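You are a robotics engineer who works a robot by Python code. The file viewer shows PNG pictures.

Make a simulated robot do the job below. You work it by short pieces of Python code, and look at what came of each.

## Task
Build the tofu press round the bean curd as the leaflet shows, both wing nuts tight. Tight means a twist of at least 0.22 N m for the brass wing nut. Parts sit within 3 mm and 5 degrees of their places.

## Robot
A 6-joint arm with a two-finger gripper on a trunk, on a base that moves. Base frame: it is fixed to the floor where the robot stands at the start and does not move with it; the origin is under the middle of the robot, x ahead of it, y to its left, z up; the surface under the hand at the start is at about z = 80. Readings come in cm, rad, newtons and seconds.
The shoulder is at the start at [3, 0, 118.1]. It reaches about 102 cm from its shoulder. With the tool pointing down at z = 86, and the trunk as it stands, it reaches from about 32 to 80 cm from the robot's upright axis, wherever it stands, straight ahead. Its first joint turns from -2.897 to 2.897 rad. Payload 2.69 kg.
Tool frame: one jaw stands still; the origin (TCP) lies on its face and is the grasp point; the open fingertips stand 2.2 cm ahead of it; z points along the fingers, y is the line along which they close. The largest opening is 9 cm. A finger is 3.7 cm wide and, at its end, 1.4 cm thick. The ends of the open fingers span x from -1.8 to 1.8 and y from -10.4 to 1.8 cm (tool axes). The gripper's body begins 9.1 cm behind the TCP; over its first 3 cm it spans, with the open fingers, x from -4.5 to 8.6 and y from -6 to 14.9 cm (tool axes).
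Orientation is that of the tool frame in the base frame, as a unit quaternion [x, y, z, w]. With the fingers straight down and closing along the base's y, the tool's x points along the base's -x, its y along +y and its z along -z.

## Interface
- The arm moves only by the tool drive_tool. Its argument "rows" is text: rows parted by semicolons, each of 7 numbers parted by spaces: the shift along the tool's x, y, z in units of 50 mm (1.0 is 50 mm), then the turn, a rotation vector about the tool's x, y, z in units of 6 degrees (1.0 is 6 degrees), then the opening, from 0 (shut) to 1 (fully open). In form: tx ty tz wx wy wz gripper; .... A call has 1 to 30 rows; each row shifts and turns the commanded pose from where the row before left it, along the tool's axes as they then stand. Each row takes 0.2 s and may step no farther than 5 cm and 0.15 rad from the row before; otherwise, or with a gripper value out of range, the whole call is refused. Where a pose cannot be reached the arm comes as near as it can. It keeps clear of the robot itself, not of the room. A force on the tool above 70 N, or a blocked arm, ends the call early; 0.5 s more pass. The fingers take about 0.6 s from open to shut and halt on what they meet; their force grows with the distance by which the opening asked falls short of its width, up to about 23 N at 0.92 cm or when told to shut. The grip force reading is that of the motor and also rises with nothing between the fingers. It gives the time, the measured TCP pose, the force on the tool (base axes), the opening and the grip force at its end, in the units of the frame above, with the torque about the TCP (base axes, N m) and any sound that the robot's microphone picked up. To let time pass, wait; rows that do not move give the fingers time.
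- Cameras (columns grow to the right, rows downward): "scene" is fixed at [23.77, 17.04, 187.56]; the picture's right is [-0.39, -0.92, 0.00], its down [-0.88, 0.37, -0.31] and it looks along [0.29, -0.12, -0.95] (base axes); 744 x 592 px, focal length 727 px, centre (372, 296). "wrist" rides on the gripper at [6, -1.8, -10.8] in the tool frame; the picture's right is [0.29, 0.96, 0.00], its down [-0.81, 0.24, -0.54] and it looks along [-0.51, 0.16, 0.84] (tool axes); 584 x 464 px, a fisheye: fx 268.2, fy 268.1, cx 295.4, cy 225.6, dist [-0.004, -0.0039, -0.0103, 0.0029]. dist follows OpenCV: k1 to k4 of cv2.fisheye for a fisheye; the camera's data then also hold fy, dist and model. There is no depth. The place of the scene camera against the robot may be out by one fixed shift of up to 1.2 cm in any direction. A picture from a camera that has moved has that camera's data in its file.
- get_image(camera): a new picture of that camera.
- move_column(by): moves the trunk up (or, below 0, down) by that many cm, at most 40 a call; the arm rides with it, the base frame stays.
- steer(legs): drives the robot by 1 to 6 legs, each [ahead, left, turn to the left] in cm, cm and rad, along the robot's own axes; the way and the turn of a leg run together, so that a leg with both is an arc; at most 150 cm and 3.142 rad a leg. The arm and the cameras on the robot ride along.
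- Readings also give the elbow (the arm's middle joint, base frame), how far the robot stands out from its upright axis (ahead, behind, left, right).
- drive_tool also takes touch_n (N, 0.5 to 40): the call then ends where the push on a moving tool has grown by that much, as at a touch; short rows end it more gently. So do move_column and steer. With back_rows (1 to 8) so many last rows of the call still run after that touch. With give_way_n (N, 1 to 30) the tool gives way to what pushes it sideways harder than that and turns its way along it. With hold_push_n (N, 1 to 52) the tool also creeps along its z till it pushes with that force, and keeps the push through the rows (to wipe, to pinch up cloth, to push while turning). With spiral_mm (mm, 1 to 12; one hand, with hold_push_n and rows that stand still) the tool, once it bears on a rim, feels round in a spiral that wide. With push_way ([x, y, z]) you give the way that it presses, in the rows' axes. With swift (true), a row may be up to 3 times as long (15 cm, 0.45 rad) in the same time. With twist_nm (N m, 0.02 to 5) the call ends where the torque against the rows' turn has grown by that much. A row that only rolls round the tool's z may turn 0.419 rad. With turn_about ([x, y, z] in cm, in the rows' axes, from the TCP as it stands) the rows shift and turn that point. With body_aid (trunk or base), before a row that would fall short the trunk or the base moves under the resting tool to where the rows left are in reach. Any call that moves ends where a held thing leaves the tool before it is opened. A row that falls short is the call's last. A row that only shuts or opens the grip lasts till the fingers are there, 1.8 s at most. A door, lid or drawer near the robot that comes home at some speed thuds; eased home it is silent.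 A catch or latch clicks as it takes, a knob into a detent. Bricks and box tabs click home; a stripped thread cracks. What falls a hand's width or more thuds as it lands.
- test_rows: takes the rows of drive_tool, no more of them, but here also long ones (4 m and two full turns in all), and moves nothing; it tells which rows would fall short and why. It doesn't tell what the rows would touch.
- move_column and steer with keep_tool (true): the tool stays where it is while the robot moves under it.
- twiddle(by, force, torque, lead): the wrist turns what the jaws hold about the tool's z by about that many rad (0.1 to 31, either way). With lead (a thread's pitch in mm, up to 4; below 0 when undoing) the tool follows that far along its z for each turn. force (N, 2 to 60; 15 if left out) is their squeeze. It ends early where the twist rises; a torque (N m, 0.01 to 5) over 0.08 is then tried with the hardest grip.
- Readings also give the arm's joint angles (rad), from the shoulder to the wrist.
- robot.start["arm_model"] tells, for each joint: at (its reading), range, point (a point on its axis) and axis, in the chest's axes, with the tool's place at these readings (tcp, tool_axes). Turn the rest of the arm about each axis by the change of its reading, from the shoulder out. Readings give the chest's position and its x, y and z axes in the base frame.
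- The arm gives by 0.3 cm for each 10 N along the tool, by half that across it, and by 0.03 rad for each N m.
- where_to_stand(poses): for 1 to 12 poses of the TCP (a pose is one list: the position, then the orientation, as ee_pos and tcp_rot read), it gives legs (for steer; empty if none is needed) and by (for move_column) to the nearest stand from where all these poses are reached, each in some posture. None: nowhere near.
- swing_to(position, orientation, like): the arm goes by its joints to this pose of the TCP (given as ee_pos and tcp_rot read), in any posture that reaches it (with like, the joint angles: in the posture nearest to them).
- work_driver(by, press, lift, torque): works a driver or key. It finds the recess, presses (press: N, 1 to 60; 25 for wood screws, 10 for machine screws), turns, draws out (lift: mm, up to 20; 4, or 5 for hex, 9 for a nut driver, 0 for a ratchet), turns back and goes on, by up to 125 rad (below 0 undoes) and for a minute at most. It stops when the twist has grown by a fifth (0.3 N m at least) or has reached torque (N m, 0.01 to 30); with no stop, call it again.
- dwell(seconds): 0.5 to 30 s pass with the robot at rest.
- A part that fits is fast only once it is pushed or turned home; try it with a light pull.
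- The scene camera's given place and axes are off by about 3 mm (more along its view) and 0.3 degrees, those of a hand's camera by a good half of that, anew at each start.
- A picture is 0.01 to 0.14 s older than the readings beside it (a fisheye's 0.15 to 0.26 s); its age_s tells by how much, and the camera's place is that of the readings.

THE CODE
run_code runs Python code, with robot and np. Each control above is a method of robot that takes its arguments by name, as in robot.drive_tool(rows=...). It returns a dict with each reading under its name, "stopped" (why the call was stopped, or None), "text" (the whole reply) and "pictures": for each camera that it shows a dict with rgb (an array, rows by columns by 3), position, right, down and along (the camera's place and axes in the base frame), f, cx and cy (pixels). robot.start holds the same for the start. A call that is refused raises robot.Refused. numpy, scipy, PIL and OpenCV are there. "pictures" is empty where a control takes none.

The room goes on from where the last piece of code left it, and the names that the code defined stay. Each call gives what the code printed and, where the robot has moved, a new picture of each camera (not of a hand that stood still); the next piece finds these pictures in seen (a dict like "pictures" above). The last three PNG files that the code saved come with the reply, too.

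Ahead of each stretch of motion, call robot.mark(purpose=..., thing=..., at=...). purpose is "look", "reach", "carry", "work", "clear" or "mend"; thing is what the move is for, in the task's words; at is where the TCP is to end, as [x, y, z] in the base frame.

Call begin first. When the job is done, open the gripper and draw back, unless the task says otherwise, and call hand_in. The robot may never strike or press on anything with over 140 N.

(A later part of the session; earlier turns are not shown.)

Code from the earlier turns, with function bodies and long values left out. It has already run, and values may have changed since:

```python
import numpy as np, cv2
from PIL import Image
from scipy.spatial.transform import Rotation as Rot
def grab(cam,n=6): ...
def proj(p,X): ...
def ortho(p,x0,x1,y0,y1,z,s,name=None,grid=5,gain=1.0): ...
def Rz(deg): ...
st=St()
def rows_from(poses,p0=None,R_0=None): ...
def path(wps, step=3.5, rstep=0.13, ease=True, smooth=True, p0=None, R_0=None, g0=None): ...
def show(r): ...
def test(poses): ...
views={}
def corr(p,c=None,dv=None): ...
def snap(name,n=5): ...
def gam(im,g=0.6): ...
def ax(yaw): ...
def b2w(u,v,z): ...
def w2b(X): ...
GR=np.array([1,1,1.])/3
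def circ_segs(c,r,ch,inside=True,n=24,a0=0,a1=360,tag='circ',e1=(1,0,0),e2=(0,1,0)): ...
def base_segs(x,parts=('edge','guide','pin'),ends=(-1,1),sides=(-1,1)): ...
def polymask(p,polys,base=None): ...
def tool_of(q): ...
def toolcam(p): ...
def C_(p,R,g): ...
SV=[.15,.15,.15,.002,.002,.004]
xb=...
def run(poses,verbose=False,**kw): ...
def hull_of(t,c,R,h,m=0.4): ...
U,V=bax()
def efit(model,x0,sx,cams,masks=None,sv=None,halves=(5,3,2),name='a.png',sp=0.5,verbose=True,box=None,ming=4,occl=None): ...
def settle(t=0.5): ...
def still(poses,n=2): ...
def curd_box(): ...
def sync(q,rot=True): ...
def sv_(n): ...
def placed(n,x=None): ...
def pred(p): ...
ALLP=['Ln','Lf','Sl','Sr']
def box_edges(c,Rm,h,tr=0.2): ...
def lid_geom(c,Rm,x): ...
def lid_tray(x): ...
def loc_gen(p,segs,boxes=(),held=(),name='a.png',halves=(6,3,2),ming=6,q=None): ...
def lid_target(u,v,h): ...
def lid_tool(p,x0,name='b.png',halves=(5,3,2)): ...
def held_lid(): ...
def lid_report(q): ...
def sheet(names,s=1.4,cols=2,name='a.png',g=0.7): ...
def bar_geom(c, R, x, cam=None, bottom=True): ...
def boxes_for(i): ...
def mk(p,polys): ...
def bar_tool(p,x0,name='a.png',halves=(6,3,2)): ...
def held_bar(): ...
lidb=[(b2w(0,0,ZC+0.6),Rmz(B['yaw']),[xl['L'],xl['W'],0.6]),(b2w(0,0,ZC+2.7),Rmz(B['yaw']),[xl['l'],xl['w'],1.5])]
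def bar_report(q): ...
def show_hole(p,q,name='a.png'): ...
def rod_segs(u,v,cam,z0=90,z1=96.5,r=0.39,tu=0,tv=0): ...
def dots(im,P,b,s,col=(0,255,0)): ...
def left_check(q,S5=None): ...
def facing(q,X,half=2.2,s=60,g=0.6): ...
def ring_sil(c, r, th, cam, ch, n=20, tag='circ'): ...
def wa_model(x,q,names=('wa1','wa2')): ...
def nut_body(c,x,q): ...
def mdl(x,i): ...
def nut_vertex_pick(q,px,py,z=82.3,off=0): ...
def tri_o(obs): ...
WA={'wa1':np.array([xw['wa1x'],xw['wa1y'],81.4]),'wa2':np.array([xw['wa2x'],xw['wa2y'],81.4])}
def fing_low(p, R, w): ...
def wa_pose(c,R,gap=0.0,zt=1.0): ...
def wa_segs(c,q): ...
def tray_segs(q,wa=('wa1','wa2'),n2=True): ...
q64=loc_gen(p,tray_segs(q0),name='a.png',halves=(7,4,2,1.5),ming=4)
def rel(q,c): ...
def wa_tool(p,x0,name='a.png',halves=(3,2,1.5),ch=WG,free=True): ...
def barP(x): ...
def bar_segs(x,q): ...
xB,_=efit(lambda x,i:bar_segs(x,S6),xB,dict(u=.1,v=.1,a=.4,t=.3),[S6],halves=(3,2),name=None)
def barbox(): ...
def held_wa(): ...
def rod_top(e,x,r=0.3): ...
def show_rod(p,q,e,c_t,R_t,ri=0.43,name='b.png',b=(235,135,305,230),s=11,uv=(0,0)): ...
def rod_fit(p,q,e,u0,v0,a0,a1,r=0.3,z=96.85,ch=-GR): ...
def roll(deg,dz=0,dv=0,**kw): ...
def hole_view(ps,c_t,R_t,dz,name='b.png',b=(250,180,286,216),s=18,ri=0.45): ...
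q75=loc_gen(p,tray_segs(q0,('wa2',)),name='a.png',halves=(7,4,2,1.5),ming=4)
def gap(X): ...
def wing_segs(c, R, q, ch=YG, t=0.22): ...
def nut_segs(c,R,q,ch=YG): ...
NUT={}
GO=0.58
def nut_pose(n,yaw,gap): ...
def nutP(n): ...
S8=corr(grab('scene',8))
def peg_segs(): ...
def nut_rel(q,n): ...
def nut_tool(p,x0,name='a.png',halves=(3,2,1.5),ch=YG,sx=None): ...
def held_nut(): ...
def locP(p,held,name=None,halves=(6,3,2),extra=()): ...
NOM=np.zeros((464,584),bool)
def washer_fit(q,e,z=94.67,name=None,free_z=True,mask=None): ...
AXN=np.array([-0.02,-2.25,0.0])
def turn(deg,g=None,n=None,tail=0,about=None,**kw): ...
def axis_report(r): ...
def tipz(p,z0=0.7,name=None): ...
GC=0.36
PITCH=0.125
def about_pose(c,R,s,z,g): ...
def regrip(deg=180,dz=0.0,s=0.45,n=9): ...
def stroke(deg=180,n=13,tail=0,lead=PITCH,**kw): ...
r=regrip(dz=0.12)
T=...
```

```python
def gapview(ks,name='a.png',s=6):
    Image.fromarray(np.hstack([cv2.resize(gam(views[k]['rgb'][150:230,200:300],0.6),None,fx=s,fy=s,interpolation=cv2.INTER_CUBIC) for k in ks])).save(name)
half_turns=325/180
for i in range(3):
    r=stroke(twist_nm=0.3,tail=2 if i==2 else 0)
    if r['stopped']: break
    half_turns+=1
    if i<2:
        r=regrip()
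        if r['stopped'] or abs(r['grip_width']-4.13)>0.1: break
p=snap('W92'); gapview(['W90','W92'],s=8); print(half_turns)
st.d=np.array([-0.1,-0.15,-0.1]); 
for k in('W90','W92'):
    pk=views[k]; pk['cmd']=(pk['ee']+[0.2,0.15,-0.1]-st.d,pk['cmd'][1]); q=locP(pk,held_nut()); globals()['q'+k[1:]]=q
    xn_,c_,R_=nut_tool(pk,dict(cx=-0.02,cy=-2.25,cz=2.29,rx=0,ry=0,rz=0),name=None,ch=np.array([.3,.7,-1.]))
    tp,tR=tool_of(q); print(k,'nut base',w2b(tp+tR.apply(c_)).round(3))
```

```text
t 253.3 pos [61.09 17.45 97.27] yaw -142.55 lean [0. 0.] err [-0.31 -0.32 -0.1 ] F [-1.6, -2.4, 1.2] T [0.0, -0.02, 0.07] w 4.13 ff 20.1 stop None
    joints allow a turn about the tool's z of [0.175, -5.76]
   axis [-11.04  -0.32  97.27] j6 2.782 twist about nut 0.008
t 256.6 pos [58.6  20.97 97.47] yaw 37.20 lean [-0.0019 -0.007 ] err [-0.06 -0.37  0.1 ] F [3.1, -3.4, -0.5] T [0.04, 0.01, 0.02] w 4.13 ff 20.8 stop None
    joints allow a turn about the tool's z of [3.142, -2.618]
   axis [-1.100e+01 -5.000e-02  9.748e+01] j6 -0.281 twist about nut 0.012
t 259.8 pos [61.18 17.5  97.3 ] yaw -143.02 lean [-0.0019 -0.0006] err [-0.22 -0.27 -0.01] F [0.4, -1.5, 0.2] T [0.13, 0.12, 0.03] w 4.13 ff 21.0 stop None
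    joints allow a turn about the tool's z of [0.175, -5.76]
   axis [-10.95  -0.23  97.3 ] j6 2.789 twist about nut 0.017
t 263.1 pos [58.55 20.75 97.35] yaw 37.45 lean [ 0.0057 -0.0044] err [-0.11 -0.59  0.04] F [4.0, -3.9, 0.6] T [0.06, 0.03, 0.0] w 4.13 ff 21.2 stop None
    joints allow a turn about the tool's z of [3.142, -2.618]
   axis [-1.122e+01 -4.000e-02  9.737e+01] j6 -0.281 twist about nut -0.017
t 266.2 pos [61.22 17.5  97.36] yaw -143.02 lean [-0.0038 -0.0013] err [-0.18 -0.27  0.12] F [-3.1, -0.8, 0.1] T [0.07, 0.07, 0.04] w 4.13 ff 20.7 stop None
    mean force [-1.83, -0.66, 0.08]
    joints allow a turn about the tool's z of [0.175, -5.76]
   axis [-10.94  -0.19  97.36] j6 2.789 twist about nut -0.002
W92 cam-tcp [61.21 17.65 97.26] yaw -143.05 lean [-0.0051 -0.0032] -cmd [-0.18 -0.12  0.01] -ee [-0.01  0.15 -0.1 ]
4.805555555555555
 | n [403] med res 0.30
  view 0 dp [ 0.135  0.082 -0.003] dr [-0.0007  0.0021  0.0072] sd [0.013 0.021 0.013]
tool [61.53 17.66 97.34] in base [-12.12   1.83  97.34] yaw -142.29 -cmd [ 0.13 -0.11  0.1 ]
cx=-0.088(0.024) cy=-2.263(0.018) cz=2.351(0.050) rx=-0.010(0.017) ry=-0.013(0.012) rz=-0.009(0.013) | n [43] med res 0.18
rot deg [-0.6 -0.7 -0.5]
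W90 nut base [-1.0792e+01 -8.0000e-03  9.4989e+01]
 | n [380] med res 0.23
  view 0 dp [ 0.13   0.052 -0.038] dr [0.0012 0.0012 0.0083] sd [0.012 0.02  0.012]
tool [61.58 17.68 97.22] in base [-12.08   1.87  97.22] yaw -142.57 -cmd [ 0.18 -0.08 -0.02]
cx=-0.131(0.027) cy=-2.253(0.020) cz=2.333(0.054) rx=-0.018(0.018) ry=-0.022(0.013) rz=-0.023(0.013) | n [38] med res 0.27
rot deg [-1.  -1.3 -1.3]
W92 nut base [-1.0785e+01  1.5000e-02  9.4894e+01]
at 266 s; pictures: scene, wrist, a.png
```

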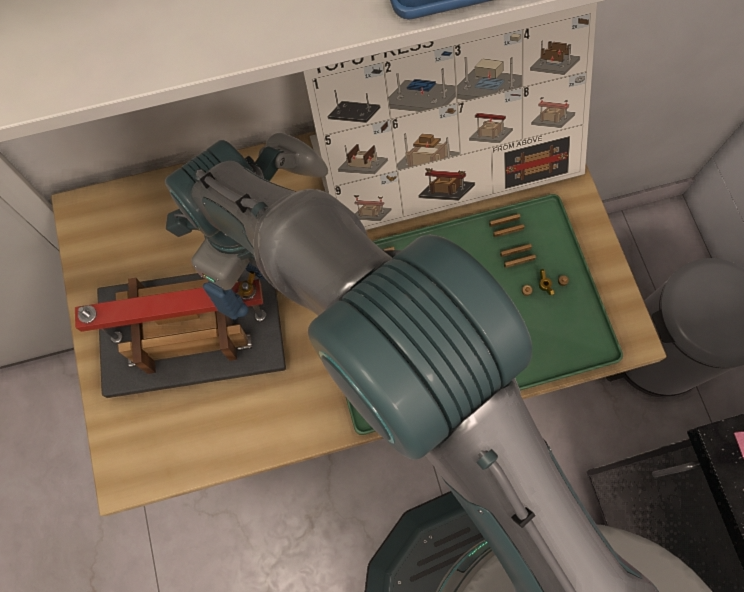

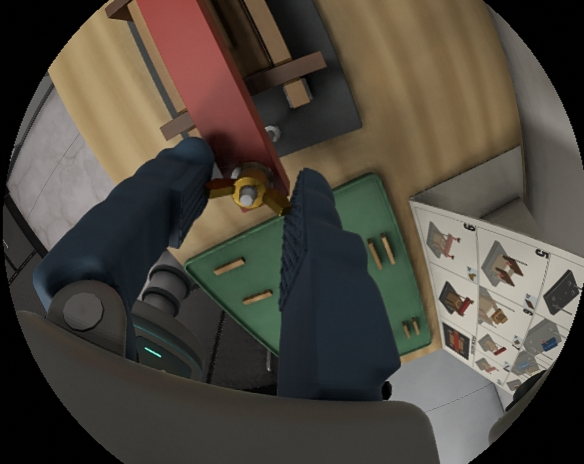

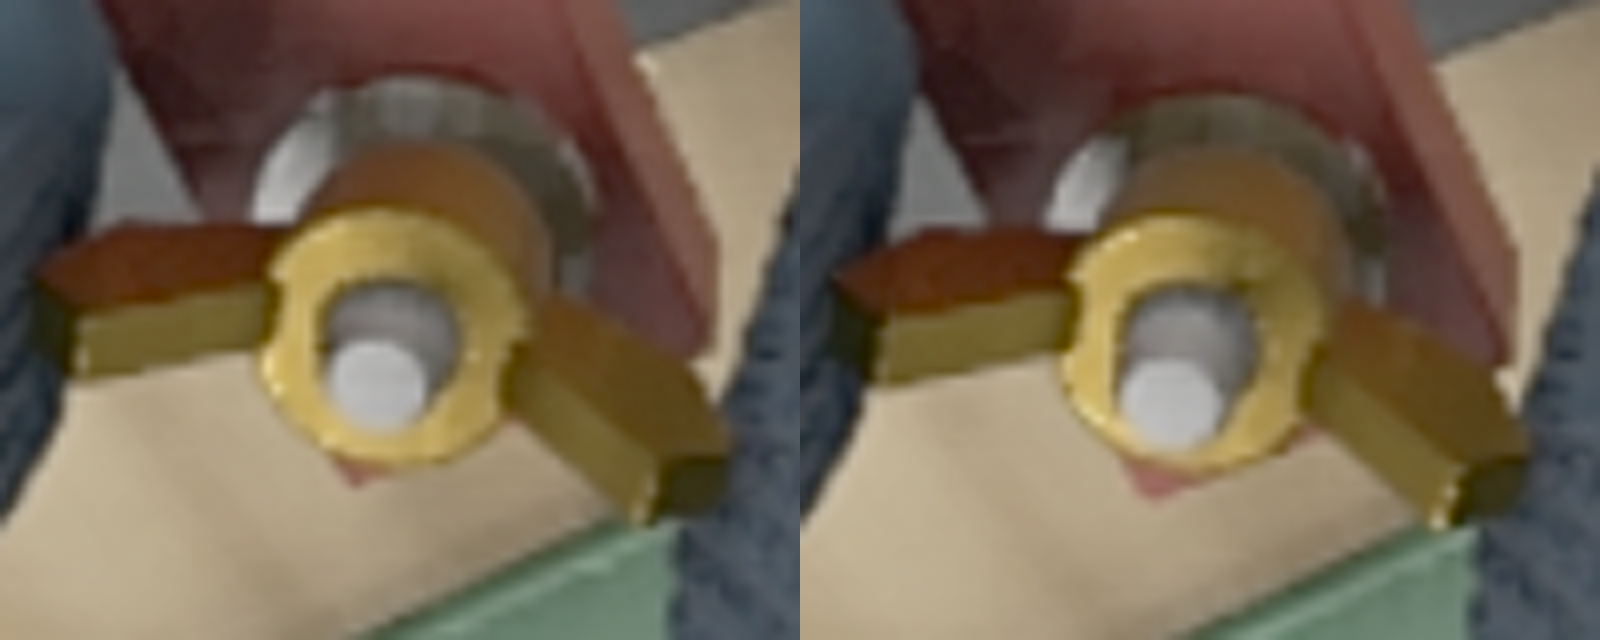

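```python
def bar_state(S=None,e=1):
    S=S or corr(grab('scene',8)); m=np.ones(S['rgb'].shape[:2],bool); m[285:345,65:(170 if e>0 else 200)]=False
    x,_=efit(lambda x,i:ring_sil(b2w(10.8+0.03,-0.0+x['v'],x['z']),1.2,0.3,S,np.array([-.5,1,1.]),n=24),dict(v=0,z=94.67),dict(v=.1,z=.5),[S],[m],halves=(2,1.5),name=None,ming=6); return x
bar_state(S8); bar_state()
for i in range(2):
    r=regrip()
    if r['stopped'] or abs(r['grip_width']-4.13)>0.1: break
    r=stroke(n=13 if i==0 else 22,twist_nm=0.3 if i==0 else 0.22,tail=2 if i==1 else 0)
    if r['stopped']: break
    half_turns+=1
p=snap('W93'); gapview(['W92','W93'],s=8); print(half_turns); bar_state()
```

```text
v=0.078(0.023) z=94.798(0.046) | n [48] med res 0.24
v=0.077(0.025) z=94.796(0.047) | n [48] med res 0.27
t 269.8 pos [58.64 20.93 97.36] yaw 37.20 lean [-0.0025 -0.0051] err [-0.02 -0.41  0.12] F [4.0, -3.9, -0.7] T [-0.02, 0.01, 0.0] w 4.13 ff 20.7 stop None
    joints allow a turn about the tool's z of [3.142, -2.618]
   axis [-11.03   0.    97.37] j6 -0.283 twist about nut -0.018
t 272.8 pos [61.21 17.48 97.21] yaw -142.91 lean [0.0006 0.0044] err [-0.19 -0.29  0.03] F [-1.7, -2.7, 2.4] T [0.19, 0.13, 0.11] w 4.13 ff 20.4 stop None
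    joints allow a turn about the tool's z of [0.175, -5.76]
   axis [-10.97  -0.2   97.22] j6 2.784 twist about nut 0.043
t 276.6 pos [58.62 21.01 97.29] yaw 36.73 lean [ 0.0025 -0.0076] err [-0.04 -0.33  0.11] F [2.7, -4.0, 0.3] T [0.0, 0.0, -0.03] w 4.13 ff 21.0 stop None
    joints allow a turn about the tool's z of [3.142, -2.618]
   axis [-1.098e+01 -5.000e-02  9.731e+01] j6 -0.269 twist about nut -0.024
t 281.9 pos [61.17 17.46 97.28] yaw -142.80 lean [0. 0.] err [-0.23 -0.31  0.16] F [-0.7, 0.3, 1.4] T [0.02, 0.0, -0.02] w 4.13 ff 20.7 stop None
    mean force [0.38, 0.13, 1.23]
    joints allow a turn about the tool's z of [0.175, -5.76]
   axis [-11.    -0.24  97.28] j6 2.784 twist about nut -0.011
W93 cam-tcp [61.34 17.68 97.2 ] yaw -142.84 lean [ 0.002  -0.0003] -cmd [-0.06 -0.09  0.09] -ee [ 0.17  0.22 -0.08]
6.805555555555555
v=0.077(0.025) z=94.794(0.047) | n [48] med res 0.29
at 282 s; pictures: scene, wrist, a.png
```

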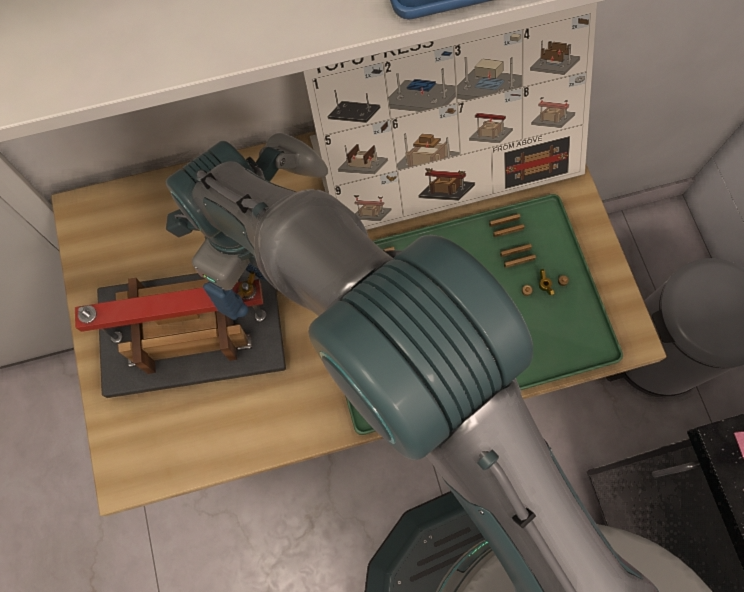

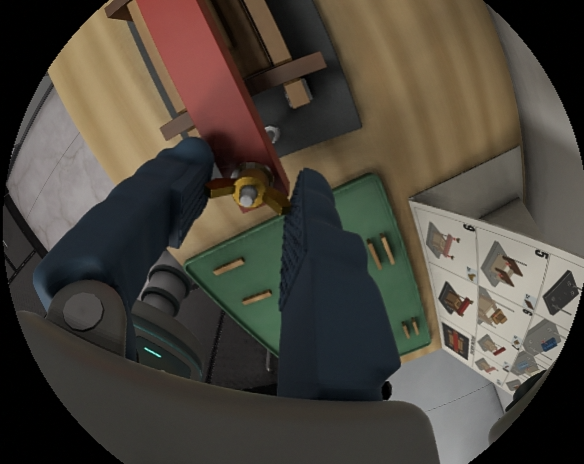

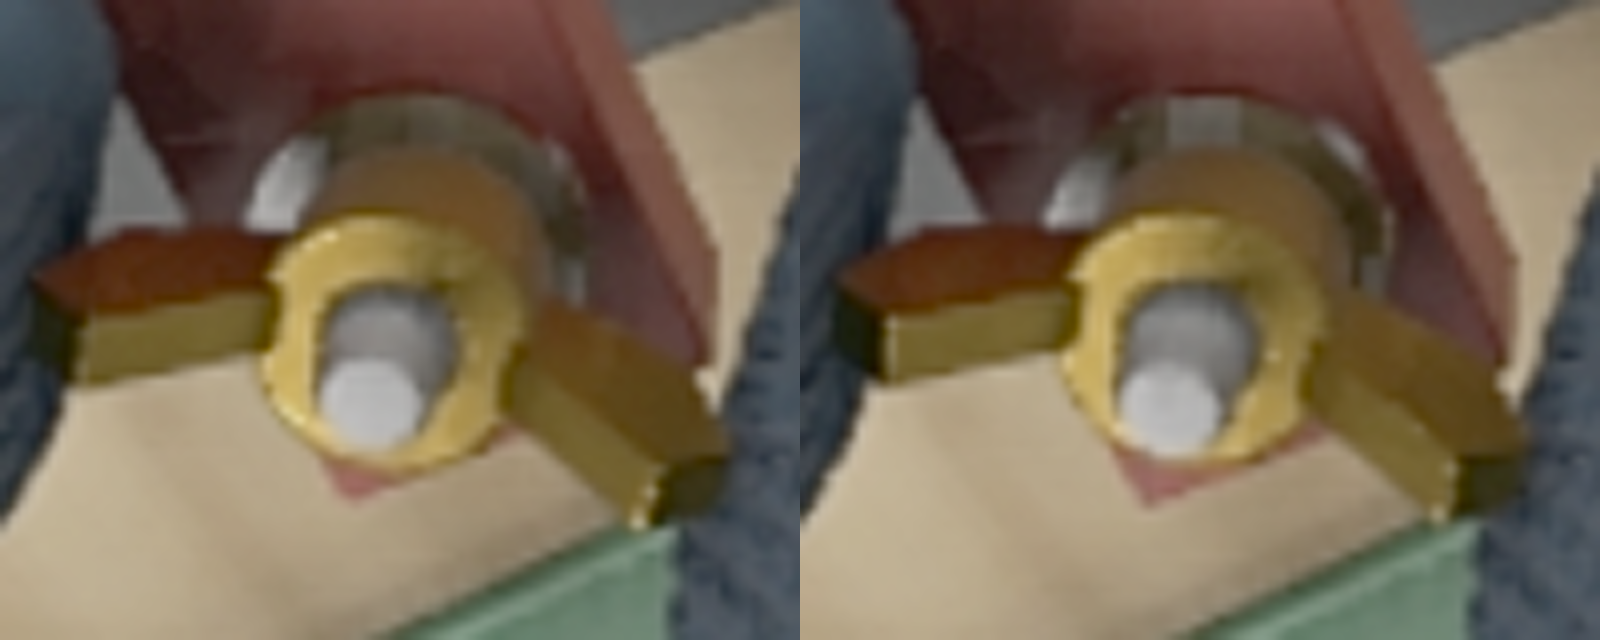

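```python
for i in range(2):
    r=regrip()
    if r['stopped'] or abs(r['grip_width']-4.13)>0.1: break
    r=stroke(n=26,twist_nm=0.2,tail=2)
    x=bar_state()
    if r['stopped']: break
    half_turns+=1
    if abs(x['z']-94.795)>0.04: break
p=snap('W94'); gapview(['W93','W94'],s=8); print(half_turns)
```

```text
t 285.5 pos [58.51 20.72 97.15] yaw 37.20 lean [ 0.0025 -0.0013] err [-0.15 -0.62  0.03] F [2.0, -4.3, -0.3] T [-0.06, 0.02, -0.03] w 4.13 ff 20.5 stop None
    joints allow a turn about the tool's z of [3.142, -2.618]
   axis [-1.127e+01 -7.000e-02  9.716e+01] j6 -0.286 twist about nut -0.006
t 291.6 pos [61.21 17.61 97.18] yaw -142.80 lean [ 0.0025 -0.0013] err [-0.19 -0.16  0.12] F [-2.8, -0.7, -2.0] T [0.03, -0.02, 0.07] w 4.13 ff 20.9 stop None
    mean force [-2.66, -1.32, -1.69]
    joints allow a turn about the tool's z of [0.175, -5.76]
   axis [-10.84  -0.23  97.17] j6 2.787 twist about nut 0.004
v=0.091(0.024) z=94.762(0.047) | n [48] med res 0.27
t 295.2 pos [58.56 20.96 97.06] yaw 37.30 lean [ 0.0032 -0.0031] err [-0.1  -0.38  0.  ] F [4.5, -3.2, -0.1] T [0.02, 0.0, 0.04] w 4.13 ff 21.4 stop None
    joints allow a turn about the tool's z of [3.142, -2.618]
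   axis [-1.102e+01 -8.000e-02  9.707e+01] j6 -0.283 twist about nut 0.004
t 303.3 pos [61.2  17.5  97.12] yaw -142.44 lean [-0.0019 -0.007 ] err [-0.2  -0.27  0.13] F [-4.0, -3.8, 0.9] T [0.1, 0.12, 0.13] w 4.13 ff 20.8 stop None
    mean force [-3.57, -2.97, -0.15]
    joints allow a turn about the tool's z of [0.175, -5.76]
   axis [-10.96  -0.23  97.11] j6 2.784 twist about nut 0.026
v=0.120(0.024) z=94.825(0.046) | n [48] med res 0.27
W94 cam-tcp [61.2  17.57 97.07] yaw -142.41 lean [-0.0035 -0.0051] -cmd [-0.2  -0.2   0.08] -ee [-0.    0.07 -0.05]
8.805555555555555
at 303 s; pictures: scene, wrist, a.png
```

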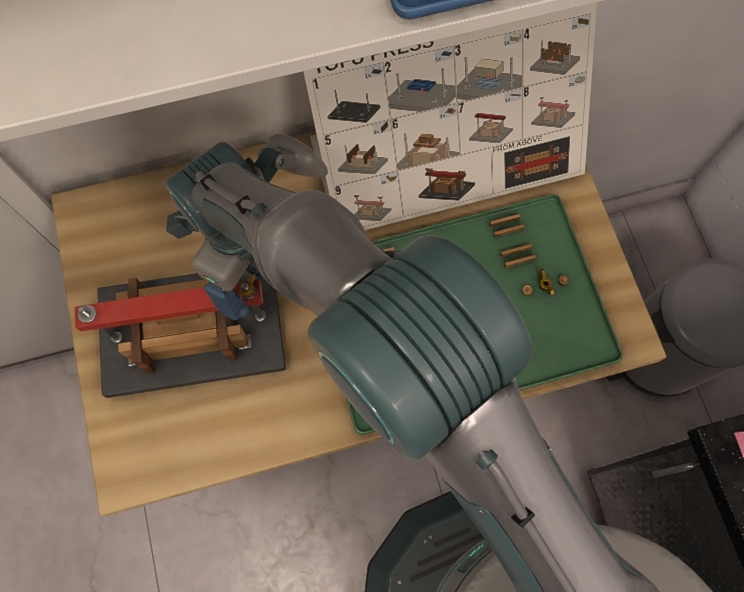

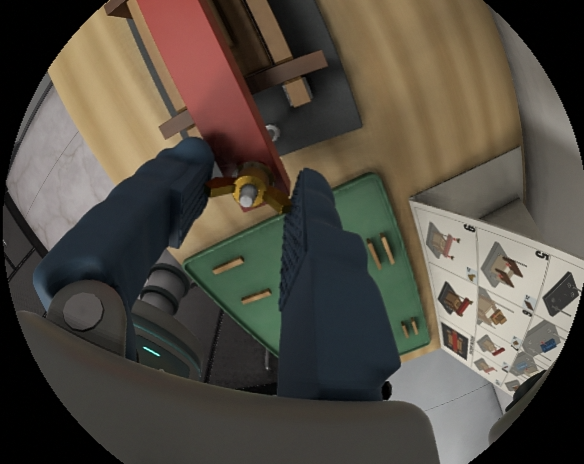

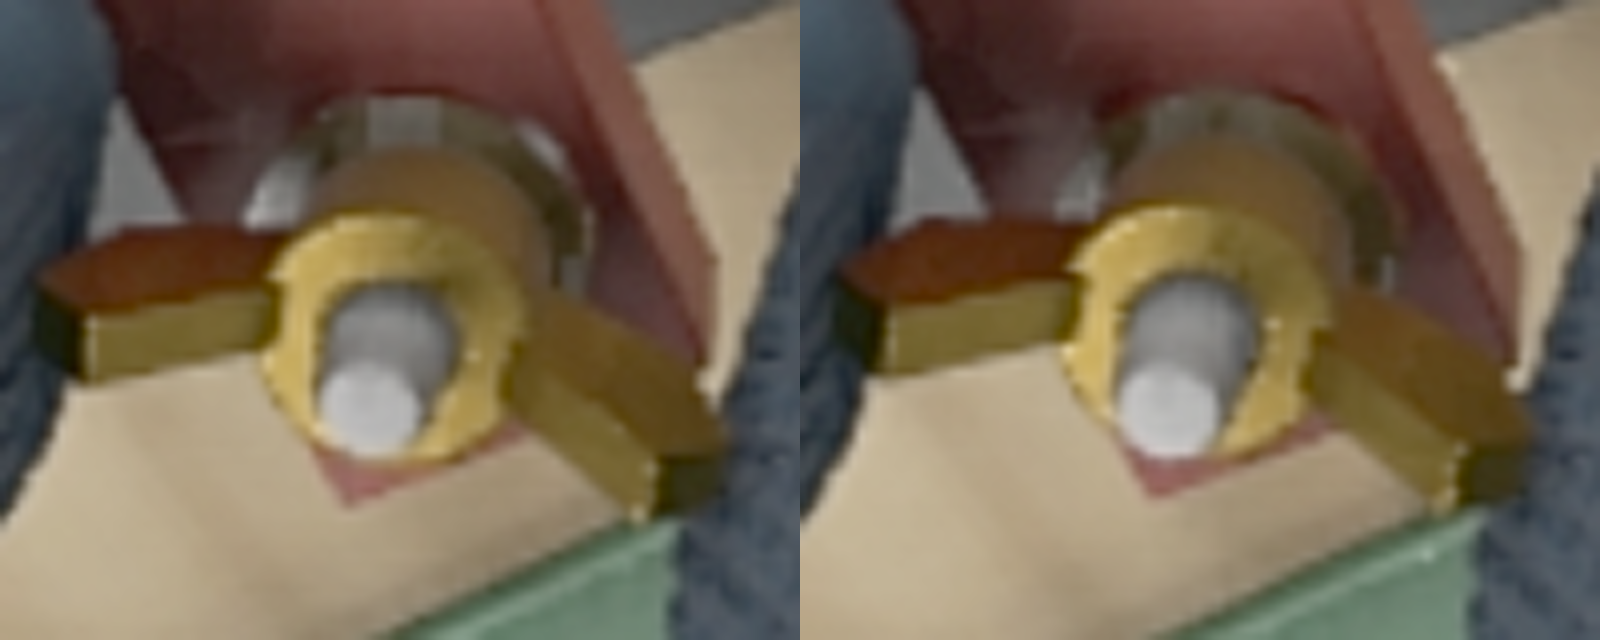

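```python
r=robot.get_image(camera='wrist'); print([k for k in r]); print(r['text'][:400])
S9=corr(grab('scene',12))
def flow(A,B_,box):
    a=np.float32(A['f32'][box[1]:box[3],box[0]:box[2]].mean(2)); b=np.float32(B_['f32'][box[1]:box[3],box[0]:box[2]].mean(2)); M=np.eye(2,3,dtype=np.float32)
    _,M=cv2.findTransformECC(a,b,M,cv2.MOTION_TRANSLATION,(3,100,1e-6),None,1); return M[:,2].round(2)
for nm,b in[('bar left end',(72,300,104,334)),('left short wall',(130,335,160,376)),('base corner',(95,370,125,400)),('right wall',(215,335,255,364))]: print(nm,flow(S8,S9,b))
print('px per cm of z at left end',(proj(S9,b2w(11.5,0,95.4))-proj(S9,b2w(11.5,0,94.4))).round(2),'per cm v',(proj(S9,b2w(11.5,1,94.4))-proj(S9,b2w(11.5,0,94.4))).round(2),'per cm u',(proj(S9,b2w(12.5,0,94.4))-proj(S9,b2w(11.5,0,94.4))).round(2))
def press_fit(p,held,name=None):
    q0=pred(p); t=toolcam(p); m=polymask(p,[hull_of(t,c,R,h,0.15) for c,R,h in held]); Sw=[];Bx=[curd_box()]+lidb+[barbox()]
    for w_ in ALLP: s_,b_=placed(w_); Sw+=s_; Bx+=b_
    Sb=base_segs(xb,('edge','guide'))
    x,cs=efit(lambda x,i:Sb+Sw+bar_segs(x,q0),xB,dict(u=.1,v=.1,z=.3,a=.5,t=1),[q0],[m],sv=[SV],halves=(6,3,2),name=name,occl=lambda x,i:Bx,ming=6)
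    print('bar top z at rods',[round(float((barP(x)[0]+barP(x)[1].apply([e*10.8,0,0]))[2]),2) for e in(-1,1)]); return x,cs[0]
for k in('W90','W92','W93','W94'):
    pk=views[k]; pk['cmd']=(pk['ee']+[0.3,0.2,-0.1]-st.d,pk['cmd'][1]); press_fit(pk,held_nut())
```

```text
['stopped', 'text', 'taken', 'pictures']
taken
bar left end [-0.17 -0.24]
left short wall [-0.03  0.03]
base corner [-0.08 -0.03]
right wall [-0.05  0.24]
px per cm of z at left end [-2.84 -2.17] per cm v [-0.26 -7.02] per cm u [-7.51  1.13]
u=0.047(0.100) v=-0.065(0.078) z=94.537(0.189) a=0.116(0.325) t=0.188(0.780) | n [322] med res 0.14
  view 0 dp [-0.149  0.05   0.1  ] dr [-0.001  -0.0051  0.007 ] sd [0.019 0.02  0.013]
bar top z at rods [94.57, 94.5]
u=0.047(0.100) v=-0.062(0.079) z=94.532(0.187) a=0.109(0.329) t=0.198(0.772) | n [321] med res 0.13
  view 0 dp [-0.171  0.031  0.036] dr [ 0.0005 -0.0065  0.0086] sd [0.019 0.02  0.013]
bar top z at rods [94.57, 94.49]
u=0.091(0.077) v=-0.096(0.066) z=94.477(0.158) a=-0.011(0.282) t=-0.080(0.658) | n [326] med res 0.16
  view 0 dp [-0.065  0.098  0.049] dr [-0.0025 -0.0021  0.0062] sd [0.019 0.02  0.013]
bar top z at rods [94.46, 94.49]
u=0.047(0.042) v=-0.173(0.018) z=94.260(0.046) a=0.525(0.156) t=0.262(0.478) | n [373] med res 0.15
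  view 0 dp [-0.135  0.027  0.071] dr [-0.0026 -0.0037  0.0056] sd [0.019 0.02  0.014]
bar top z at rods [94.31, 94.21]
at 303 s; pictures: none, as the robot has not moved
```

```python
Image.fromarray(np.hstack([ortho(q,44,56,-29,-17,81.3,55,grid=1,gain=1.5) for q in(q75,q64)])).save('a.png')
```

```text
at 303 s; pictures: a.png
```

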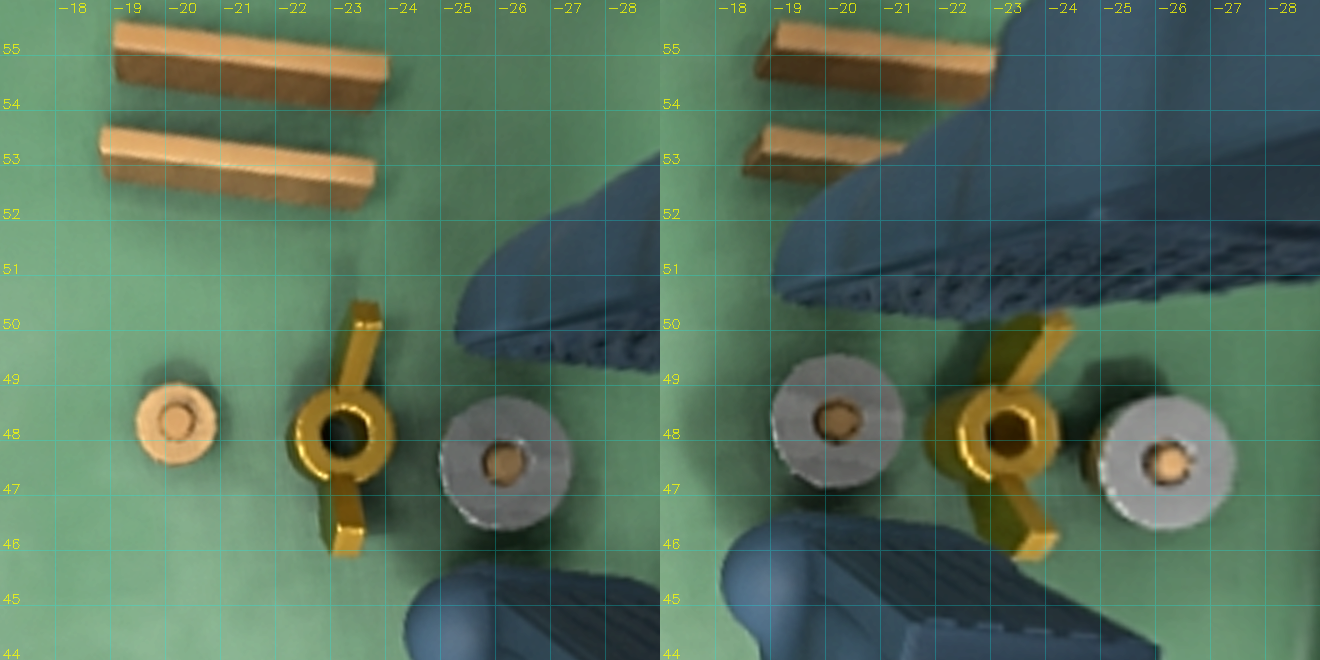

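```python
st.d=np.array([0.15,-0.1,0.05]); tp=st.p+st.d; tyc=st.R.apply([0,1,0])
robot.mark(purpose='clear',thing='brass wing nut',at=[float(a) for a in (tp+0.4*tyc+[0,0,2.8])])
p0=st.p+0.4*tyc
r=run([(st.p.copy(),st.R,GO),(p0,st.R,GO),(p0+[0,0,1.0],st.R,GO),(p0+[0,0,2.8],st.R,GO)])
YN=NUT['n1']['a']-90; pn=nut_pose('n1',YN,0.2); print(pn,YN)
robot.mark(purpose='reach',thing='brass wing nut',at=[float(a) for a in pn])
st.d=np.array([0.35,-0.05,-0.3]); Rc=Rot.from_rotvec([-0.008,0,0])*Rz(YN)
ps=path([C_([57,5,99],Rz(-128),GO),C_(pn+[0.5,4,8],Rz(-100),GO),C_(pn+[0,0.2,3.0],Rc,GO)])
r=run(still(ps)); p=snap('W95'); S10=corr(grab('scene',10))
def ped_segs(): return [s_ for n in WA for s_ in circ_segs(WA[n]+[0,0,-0.3],0.72,np.array([1,-.3,-.5]),n=16)]
q0=pred(p); q95=loc_gen(p,nut_segs(*nutP('n1'),q0),name='a.png',halves=(6,3,2,1.5),ming=4)
tp,tR=nut_rel(q95,'n1'); print('to go',(pn-tp).round(2))
```

```text
t 305.4 pos [61.52 17.32 99.94] yaw -142.80 lean [ 0.0076 -0.0038] err [-0.12 -0.13  0.14] F [-0.3, 0.8, -0.5] T [0.01, -0.03, -0.03] w 5.24 ff 0.1 stop None
    joints allow a turn about the tool's z of [0.175, -5.76]
[ 50.55947479 -23.43668917  82.62      ] -94.47491676871779
t 309.6 pos [ 50.36 -23.49  85.92] yaw -94.46 lean [ 0.0011 -0.0071] err [ 0.15 -0.3   0.  ] F [0.3, -0.5, 0.2] T [-0.02, -0.03, -0.01] w 5.24 ff 0.1 stop None
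    mean force [-0.24, -0.3, 0.15]
    joints allow a turn about the tool's z of [1.745, -4.189]
W95 cam-tcp [ 50.46 -23.35  86.  ] yaw -94.40 lean [ 0.0024 -0.0067] -cmd [ 0.25 -0.17  0.08] -ee [0.1  0.14 0.08]
 | n [52] med res 0.12
  view 0 dp [ 0.187 -0.214  0.202] dr [-0.0011 -0.0002  0.0021] sd [0.038 0.041 0.069]
tool [ 50.76 -23.46  85.83] yaw -94.28 -cmd [ 0.55 -0.27 -0.09]
nut base in tool [ 0.06 -2.7   5.52] wing dir [-0.003  1.     0.003] axis [-0.008  0.003 -1.   ]
to go [-0.2   0.02 -3.21]
at 310 s; pictures: scene, wrist, a.png
```

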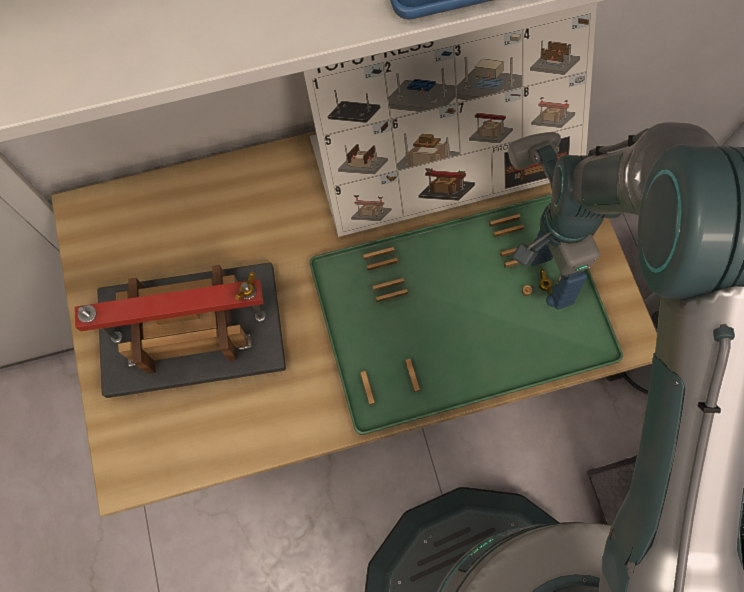

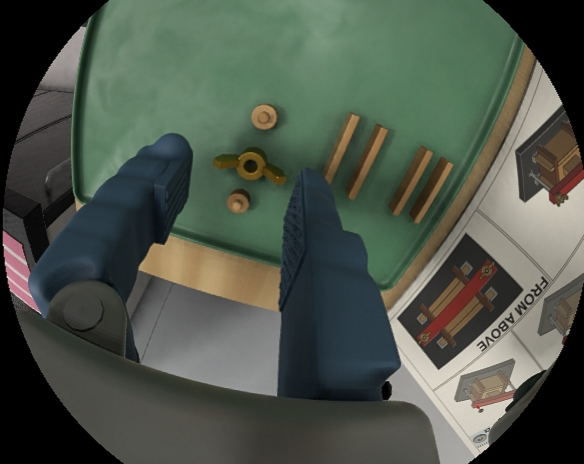

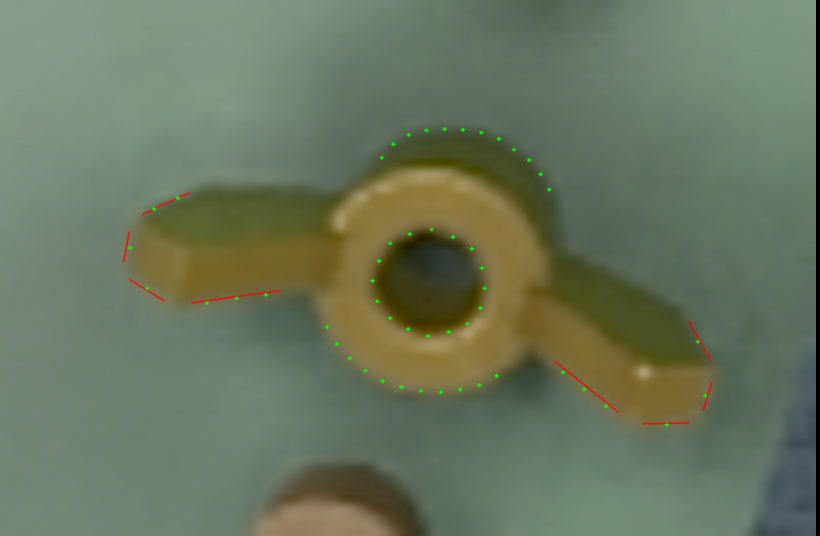

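```python
sync(q95,rot=False); dlt=pn-tp; p0=st.p.copy()
ps=[(p0+[dlt[0],0,dlt[2]*f],st.R,GO) for f in(0.2,0.5,0.78,0.93,1.0)]
r=run(ps,touch_n=3.5); settle(); p=snap('W96')
q0=pred(p); q96=loc_gen(p,nut_segs(*nutP('n1'),q0),name=None,halves=(5,3,2,1.5),ming=4)
tp,tR=nut_rel(q96,'n1'); dlt=nut_pose('n1',YN,0.05)-tp; print('to go',dlt.round(2))
if not r['stopped'] and np.abs(dlt[:2]).max()<0.35 and abs(dlt[2])<0.15:
    sync(q96,rot=False); tx,ty=ax(YN); p1=st.p+(dlt@ty)*ty
    r=run([(p1,st.R,0.52),(p1,st.R,GC),(p1,st.R,GC)])
    robot.mark(purpose='carry',thing='brass wing nut',at=[float(a) for a in b2w(8.6,0.6,97.5)])
    r=run(still([(p1+[0,0,z],st.R,GC) for z in(0.3,1.0,2.2,3.6)],3)); p=snap('W97')
    xnt,cnt,Rnt=nut_tool(p,dict(cx=0.0,cy=-2.26,cz=2.32,rx=0,ry=0,rz=0))
```

```text
t 311.5 pos [ 50.08 -23.43  82.85] yaw -94.46 lean [ 0.0012 -0.0043] err [ 0.07 -0.24  0.14] F [-0.2, 0.0, 0.4] T [0.01, -0.01, 0.02] w 5.24 ff 0.0 stop None
    joints allow a turn about the tool's z of [1.745, -4.189]
t 312.1 pos [ 50.09 -23.44  82.88] yaw -94.46 lean [ 0.0012 -0.0043] err [ 0.08 -0.25  0.17] F [0.1, 0.4, 0.1] T [0.0, 0.0, 0.0] w 5.24 ff 0.0 stop None
    mean force [-0.23, 0.46, 0.19]
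W96 cam-tcp [ 50.21 -23.39  82.84] yaw -94.36 lean [ 0.0009 -0.0071] -cmd [ 0.2  -0.2   0.12] -ee [ 0.12  0.05 -0.04]
 | n [53] med res 0.12
  view 0 dp [-0.064  0.24  -0.027] dr [0.     0.0002 0.0002] sd [0.034 0.036 0.05 ]
tool [ 50.49 -23.22  82.59] yaw -94.35 -cmd [ 0.49 -0.03 -0.12]
nut base in tool [-0.19 -2.4   2.29] wing dir [-0.002  1.     0.001] axis [-0.007  0.001 -1.   ]
to go [-0.08 -0.2   0.03]
t 313.2 pos [ 49.9  -23.4   82.78] yaw -94.46 lean [ 0.0012 -0.0043] err [-0.04 -0.22  0.07] F [-0.3, 0.3, 1.1] T [-0.01, 0.07, -0.02] w 4.11 ff 20.6 stop None
    mean force [0.12, -0.22, -0.23]
    joints allow a turn about the tool's z of [1.745, -4.189]
t 314.7 pos [ 50.01 -23.33  86.43] yaw -94.30 lean [ 0.0011 -0.0071] err [ 0.07 -0.15  0.12] F [-0.2, -0.2, -0.8] T [0.0, -0.02, -0.02] w 4.11 ff 20.5 stop None
    mean force [-0.1, 0.13, -0.21]
    joints allow a turn about the tool's z of [1.745, -4.189]
W97 cam-tcp [ 50.12 -23.22  86.46] yaw -94.32 lean [-0.0007 -0.005 ] -cmd [ 0.18 -0.04  0.15] -ee [0.11 0.11 0.03]
cx=-0.229(0.023) cy=-2.265(0.016) cz=2.339(0.048) rx=-0.005(0.015) ry=0.026(0.010) rz=0.009(0.012) | n [51] med res 0.15
rot deg [-0.3  1.5  0.5]
at 315 s; pictures: scene, wrist, a.png
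```

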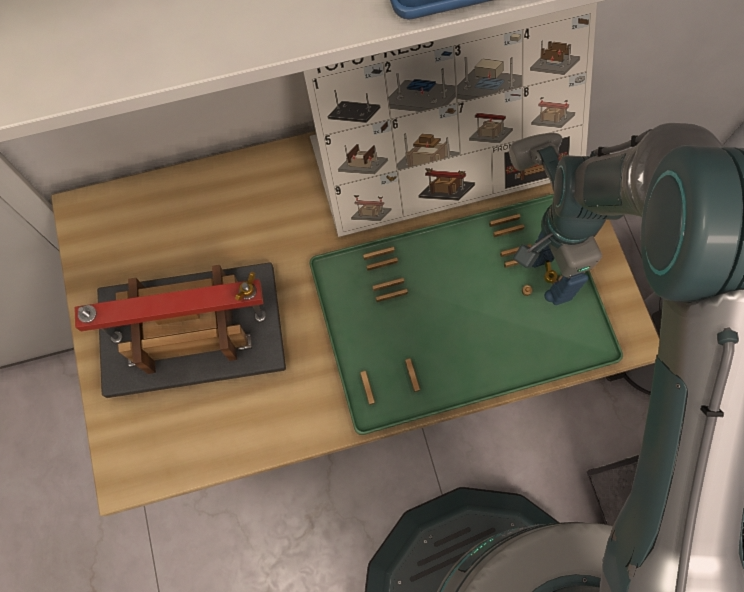

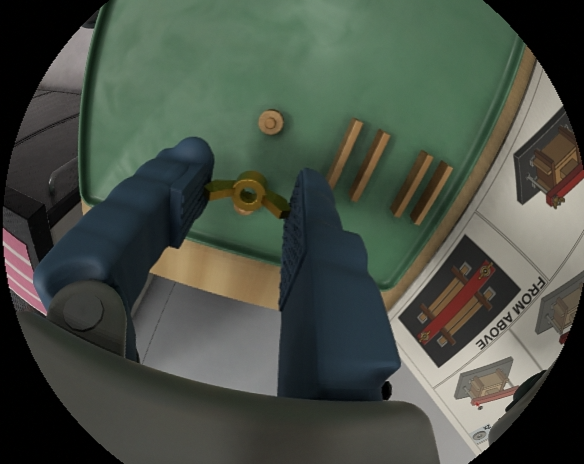

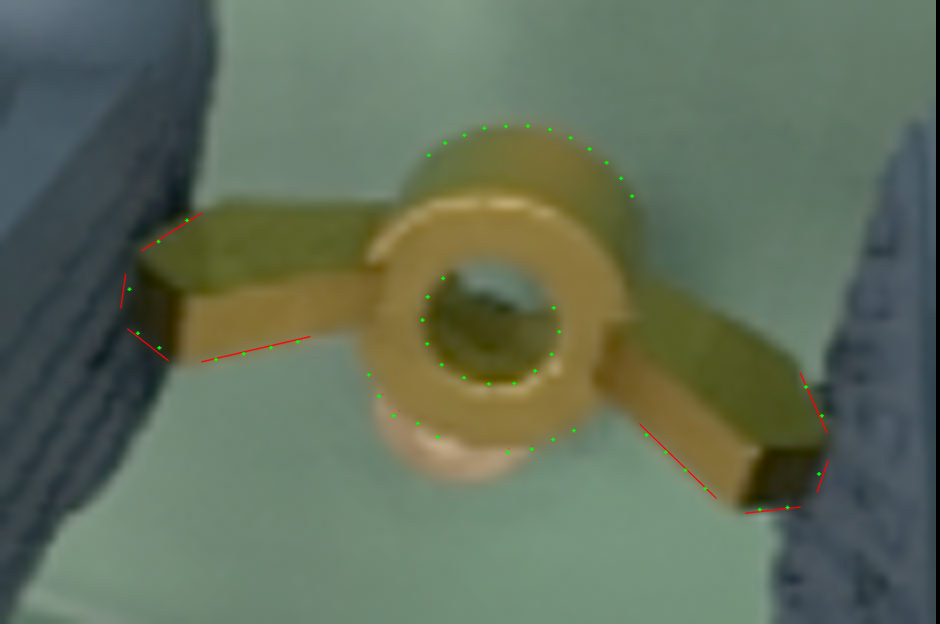

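```python
cnt=np.array([-0.21,-2.26,2.31]); Rnt=Rot.from_rotvec([-0.003,0.012,0.005])*Rot.from_matrix(np.array([[0,-1,0],[-1,0,0],[0,0,-1.]]).T)
AXN=np.array([-0.21,-2.25,0.0])
Y0=182; RN=Rz(Y0); tx,ty=ax(Y0); st.d=np.array([0.11,-0.22,0.15])
pt=b2w(10.8-0.2,0,97.55)-1.0*tx-RN.apply(cnt); print(pt)
Rc=Rot.from_rotvec([-0.008,0,0])*RN
ps=path([C_([50,-17,93],Rz(-60),st.g),C_([51,0,100.0],Rz(20),st.g),C_([55,18,100.2],Rz(105),st.g),C_(pt-5*U-1.5*V+[0,0,0.3],Rz(172),st.g),C_(pt-1.0*U-0.4*V+[0,0,0.2],Rc,st.g)],step=3.3,rstep=0.146)+[C_(pt-0.3*U-0.1*V+[0,0,0.08],Rc,st.g),C_(pt,Rc,st.g)]
print(len(ps)); test(ps[:30])
r=run(still(ps,3)); p=snap('W98')
q98=locP(p,held_nut(),'a.png',(7,4,2))
show_rod(p,q98,1,cnt,Rnt,ri=0.43,b=(215,120,300,220),s=9); washer_fit(q98,1,z=94.73,free_z=False); print(r['joint angles'])
```

```text
[64.4946002  37.86623662 99.86      ]
37
every row is in reach
t 321.3 pos [ 58.87  27.48 100.22] yaw 145.81 lean [-0.0015  0.0088] err [-0.19 -0.11  0.19] F [-1.1, -0.3, -0.1] T [0.03, -0.02, -0.03] w 4.11 ff 20.9 stop None
    joints allow a turn about the tool's z of [5.061, -0.873]
t 324.2 pos [ 64.39  37.95 100.14] yaw -177.71 lean [0. 0.] err [ 0.01 -0.14  0.43] F [0.3, 0.0, -0.4] T [-0.04, 0.0, -0.02] w 4.11 ff 20.8 stop None
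    mean force [-0.04, 0.0, -0.37]
    joints allow a turn about the tool's z of [5.585, -0.349]
W98 cam-tcp [ 64.37  37.96 100.16] yaw -177.70 lean [-0.     -0.0023] -cmd [-0.02 -0.13  0.45] -ee [-0.02  0.01  0.02]
 | n [504] med res 0.21
  view 0 dp [0.146 0.233 0.028] dr [-0.0032  0.0065 -0.0031] sd [0.016 0.019 0.016]
tool [64.56 38.08 99.93] in base [ 8.44 -0.13 99.93] yaw -177.87 -cmd [ 0.18 -0.    0.22]
held centre [-0.264 -0.962 97.613] normal [0.007 0.007 1.   ]
u=-0.013(0.010) v=0.031(0.010) | n [48] med res 0.55
[-0.555, 0.991, 0.0, 1.028, -0.003, 1.117, -2.625]
at 324 s; pictures: scene, wrist, a.png, b.png
```

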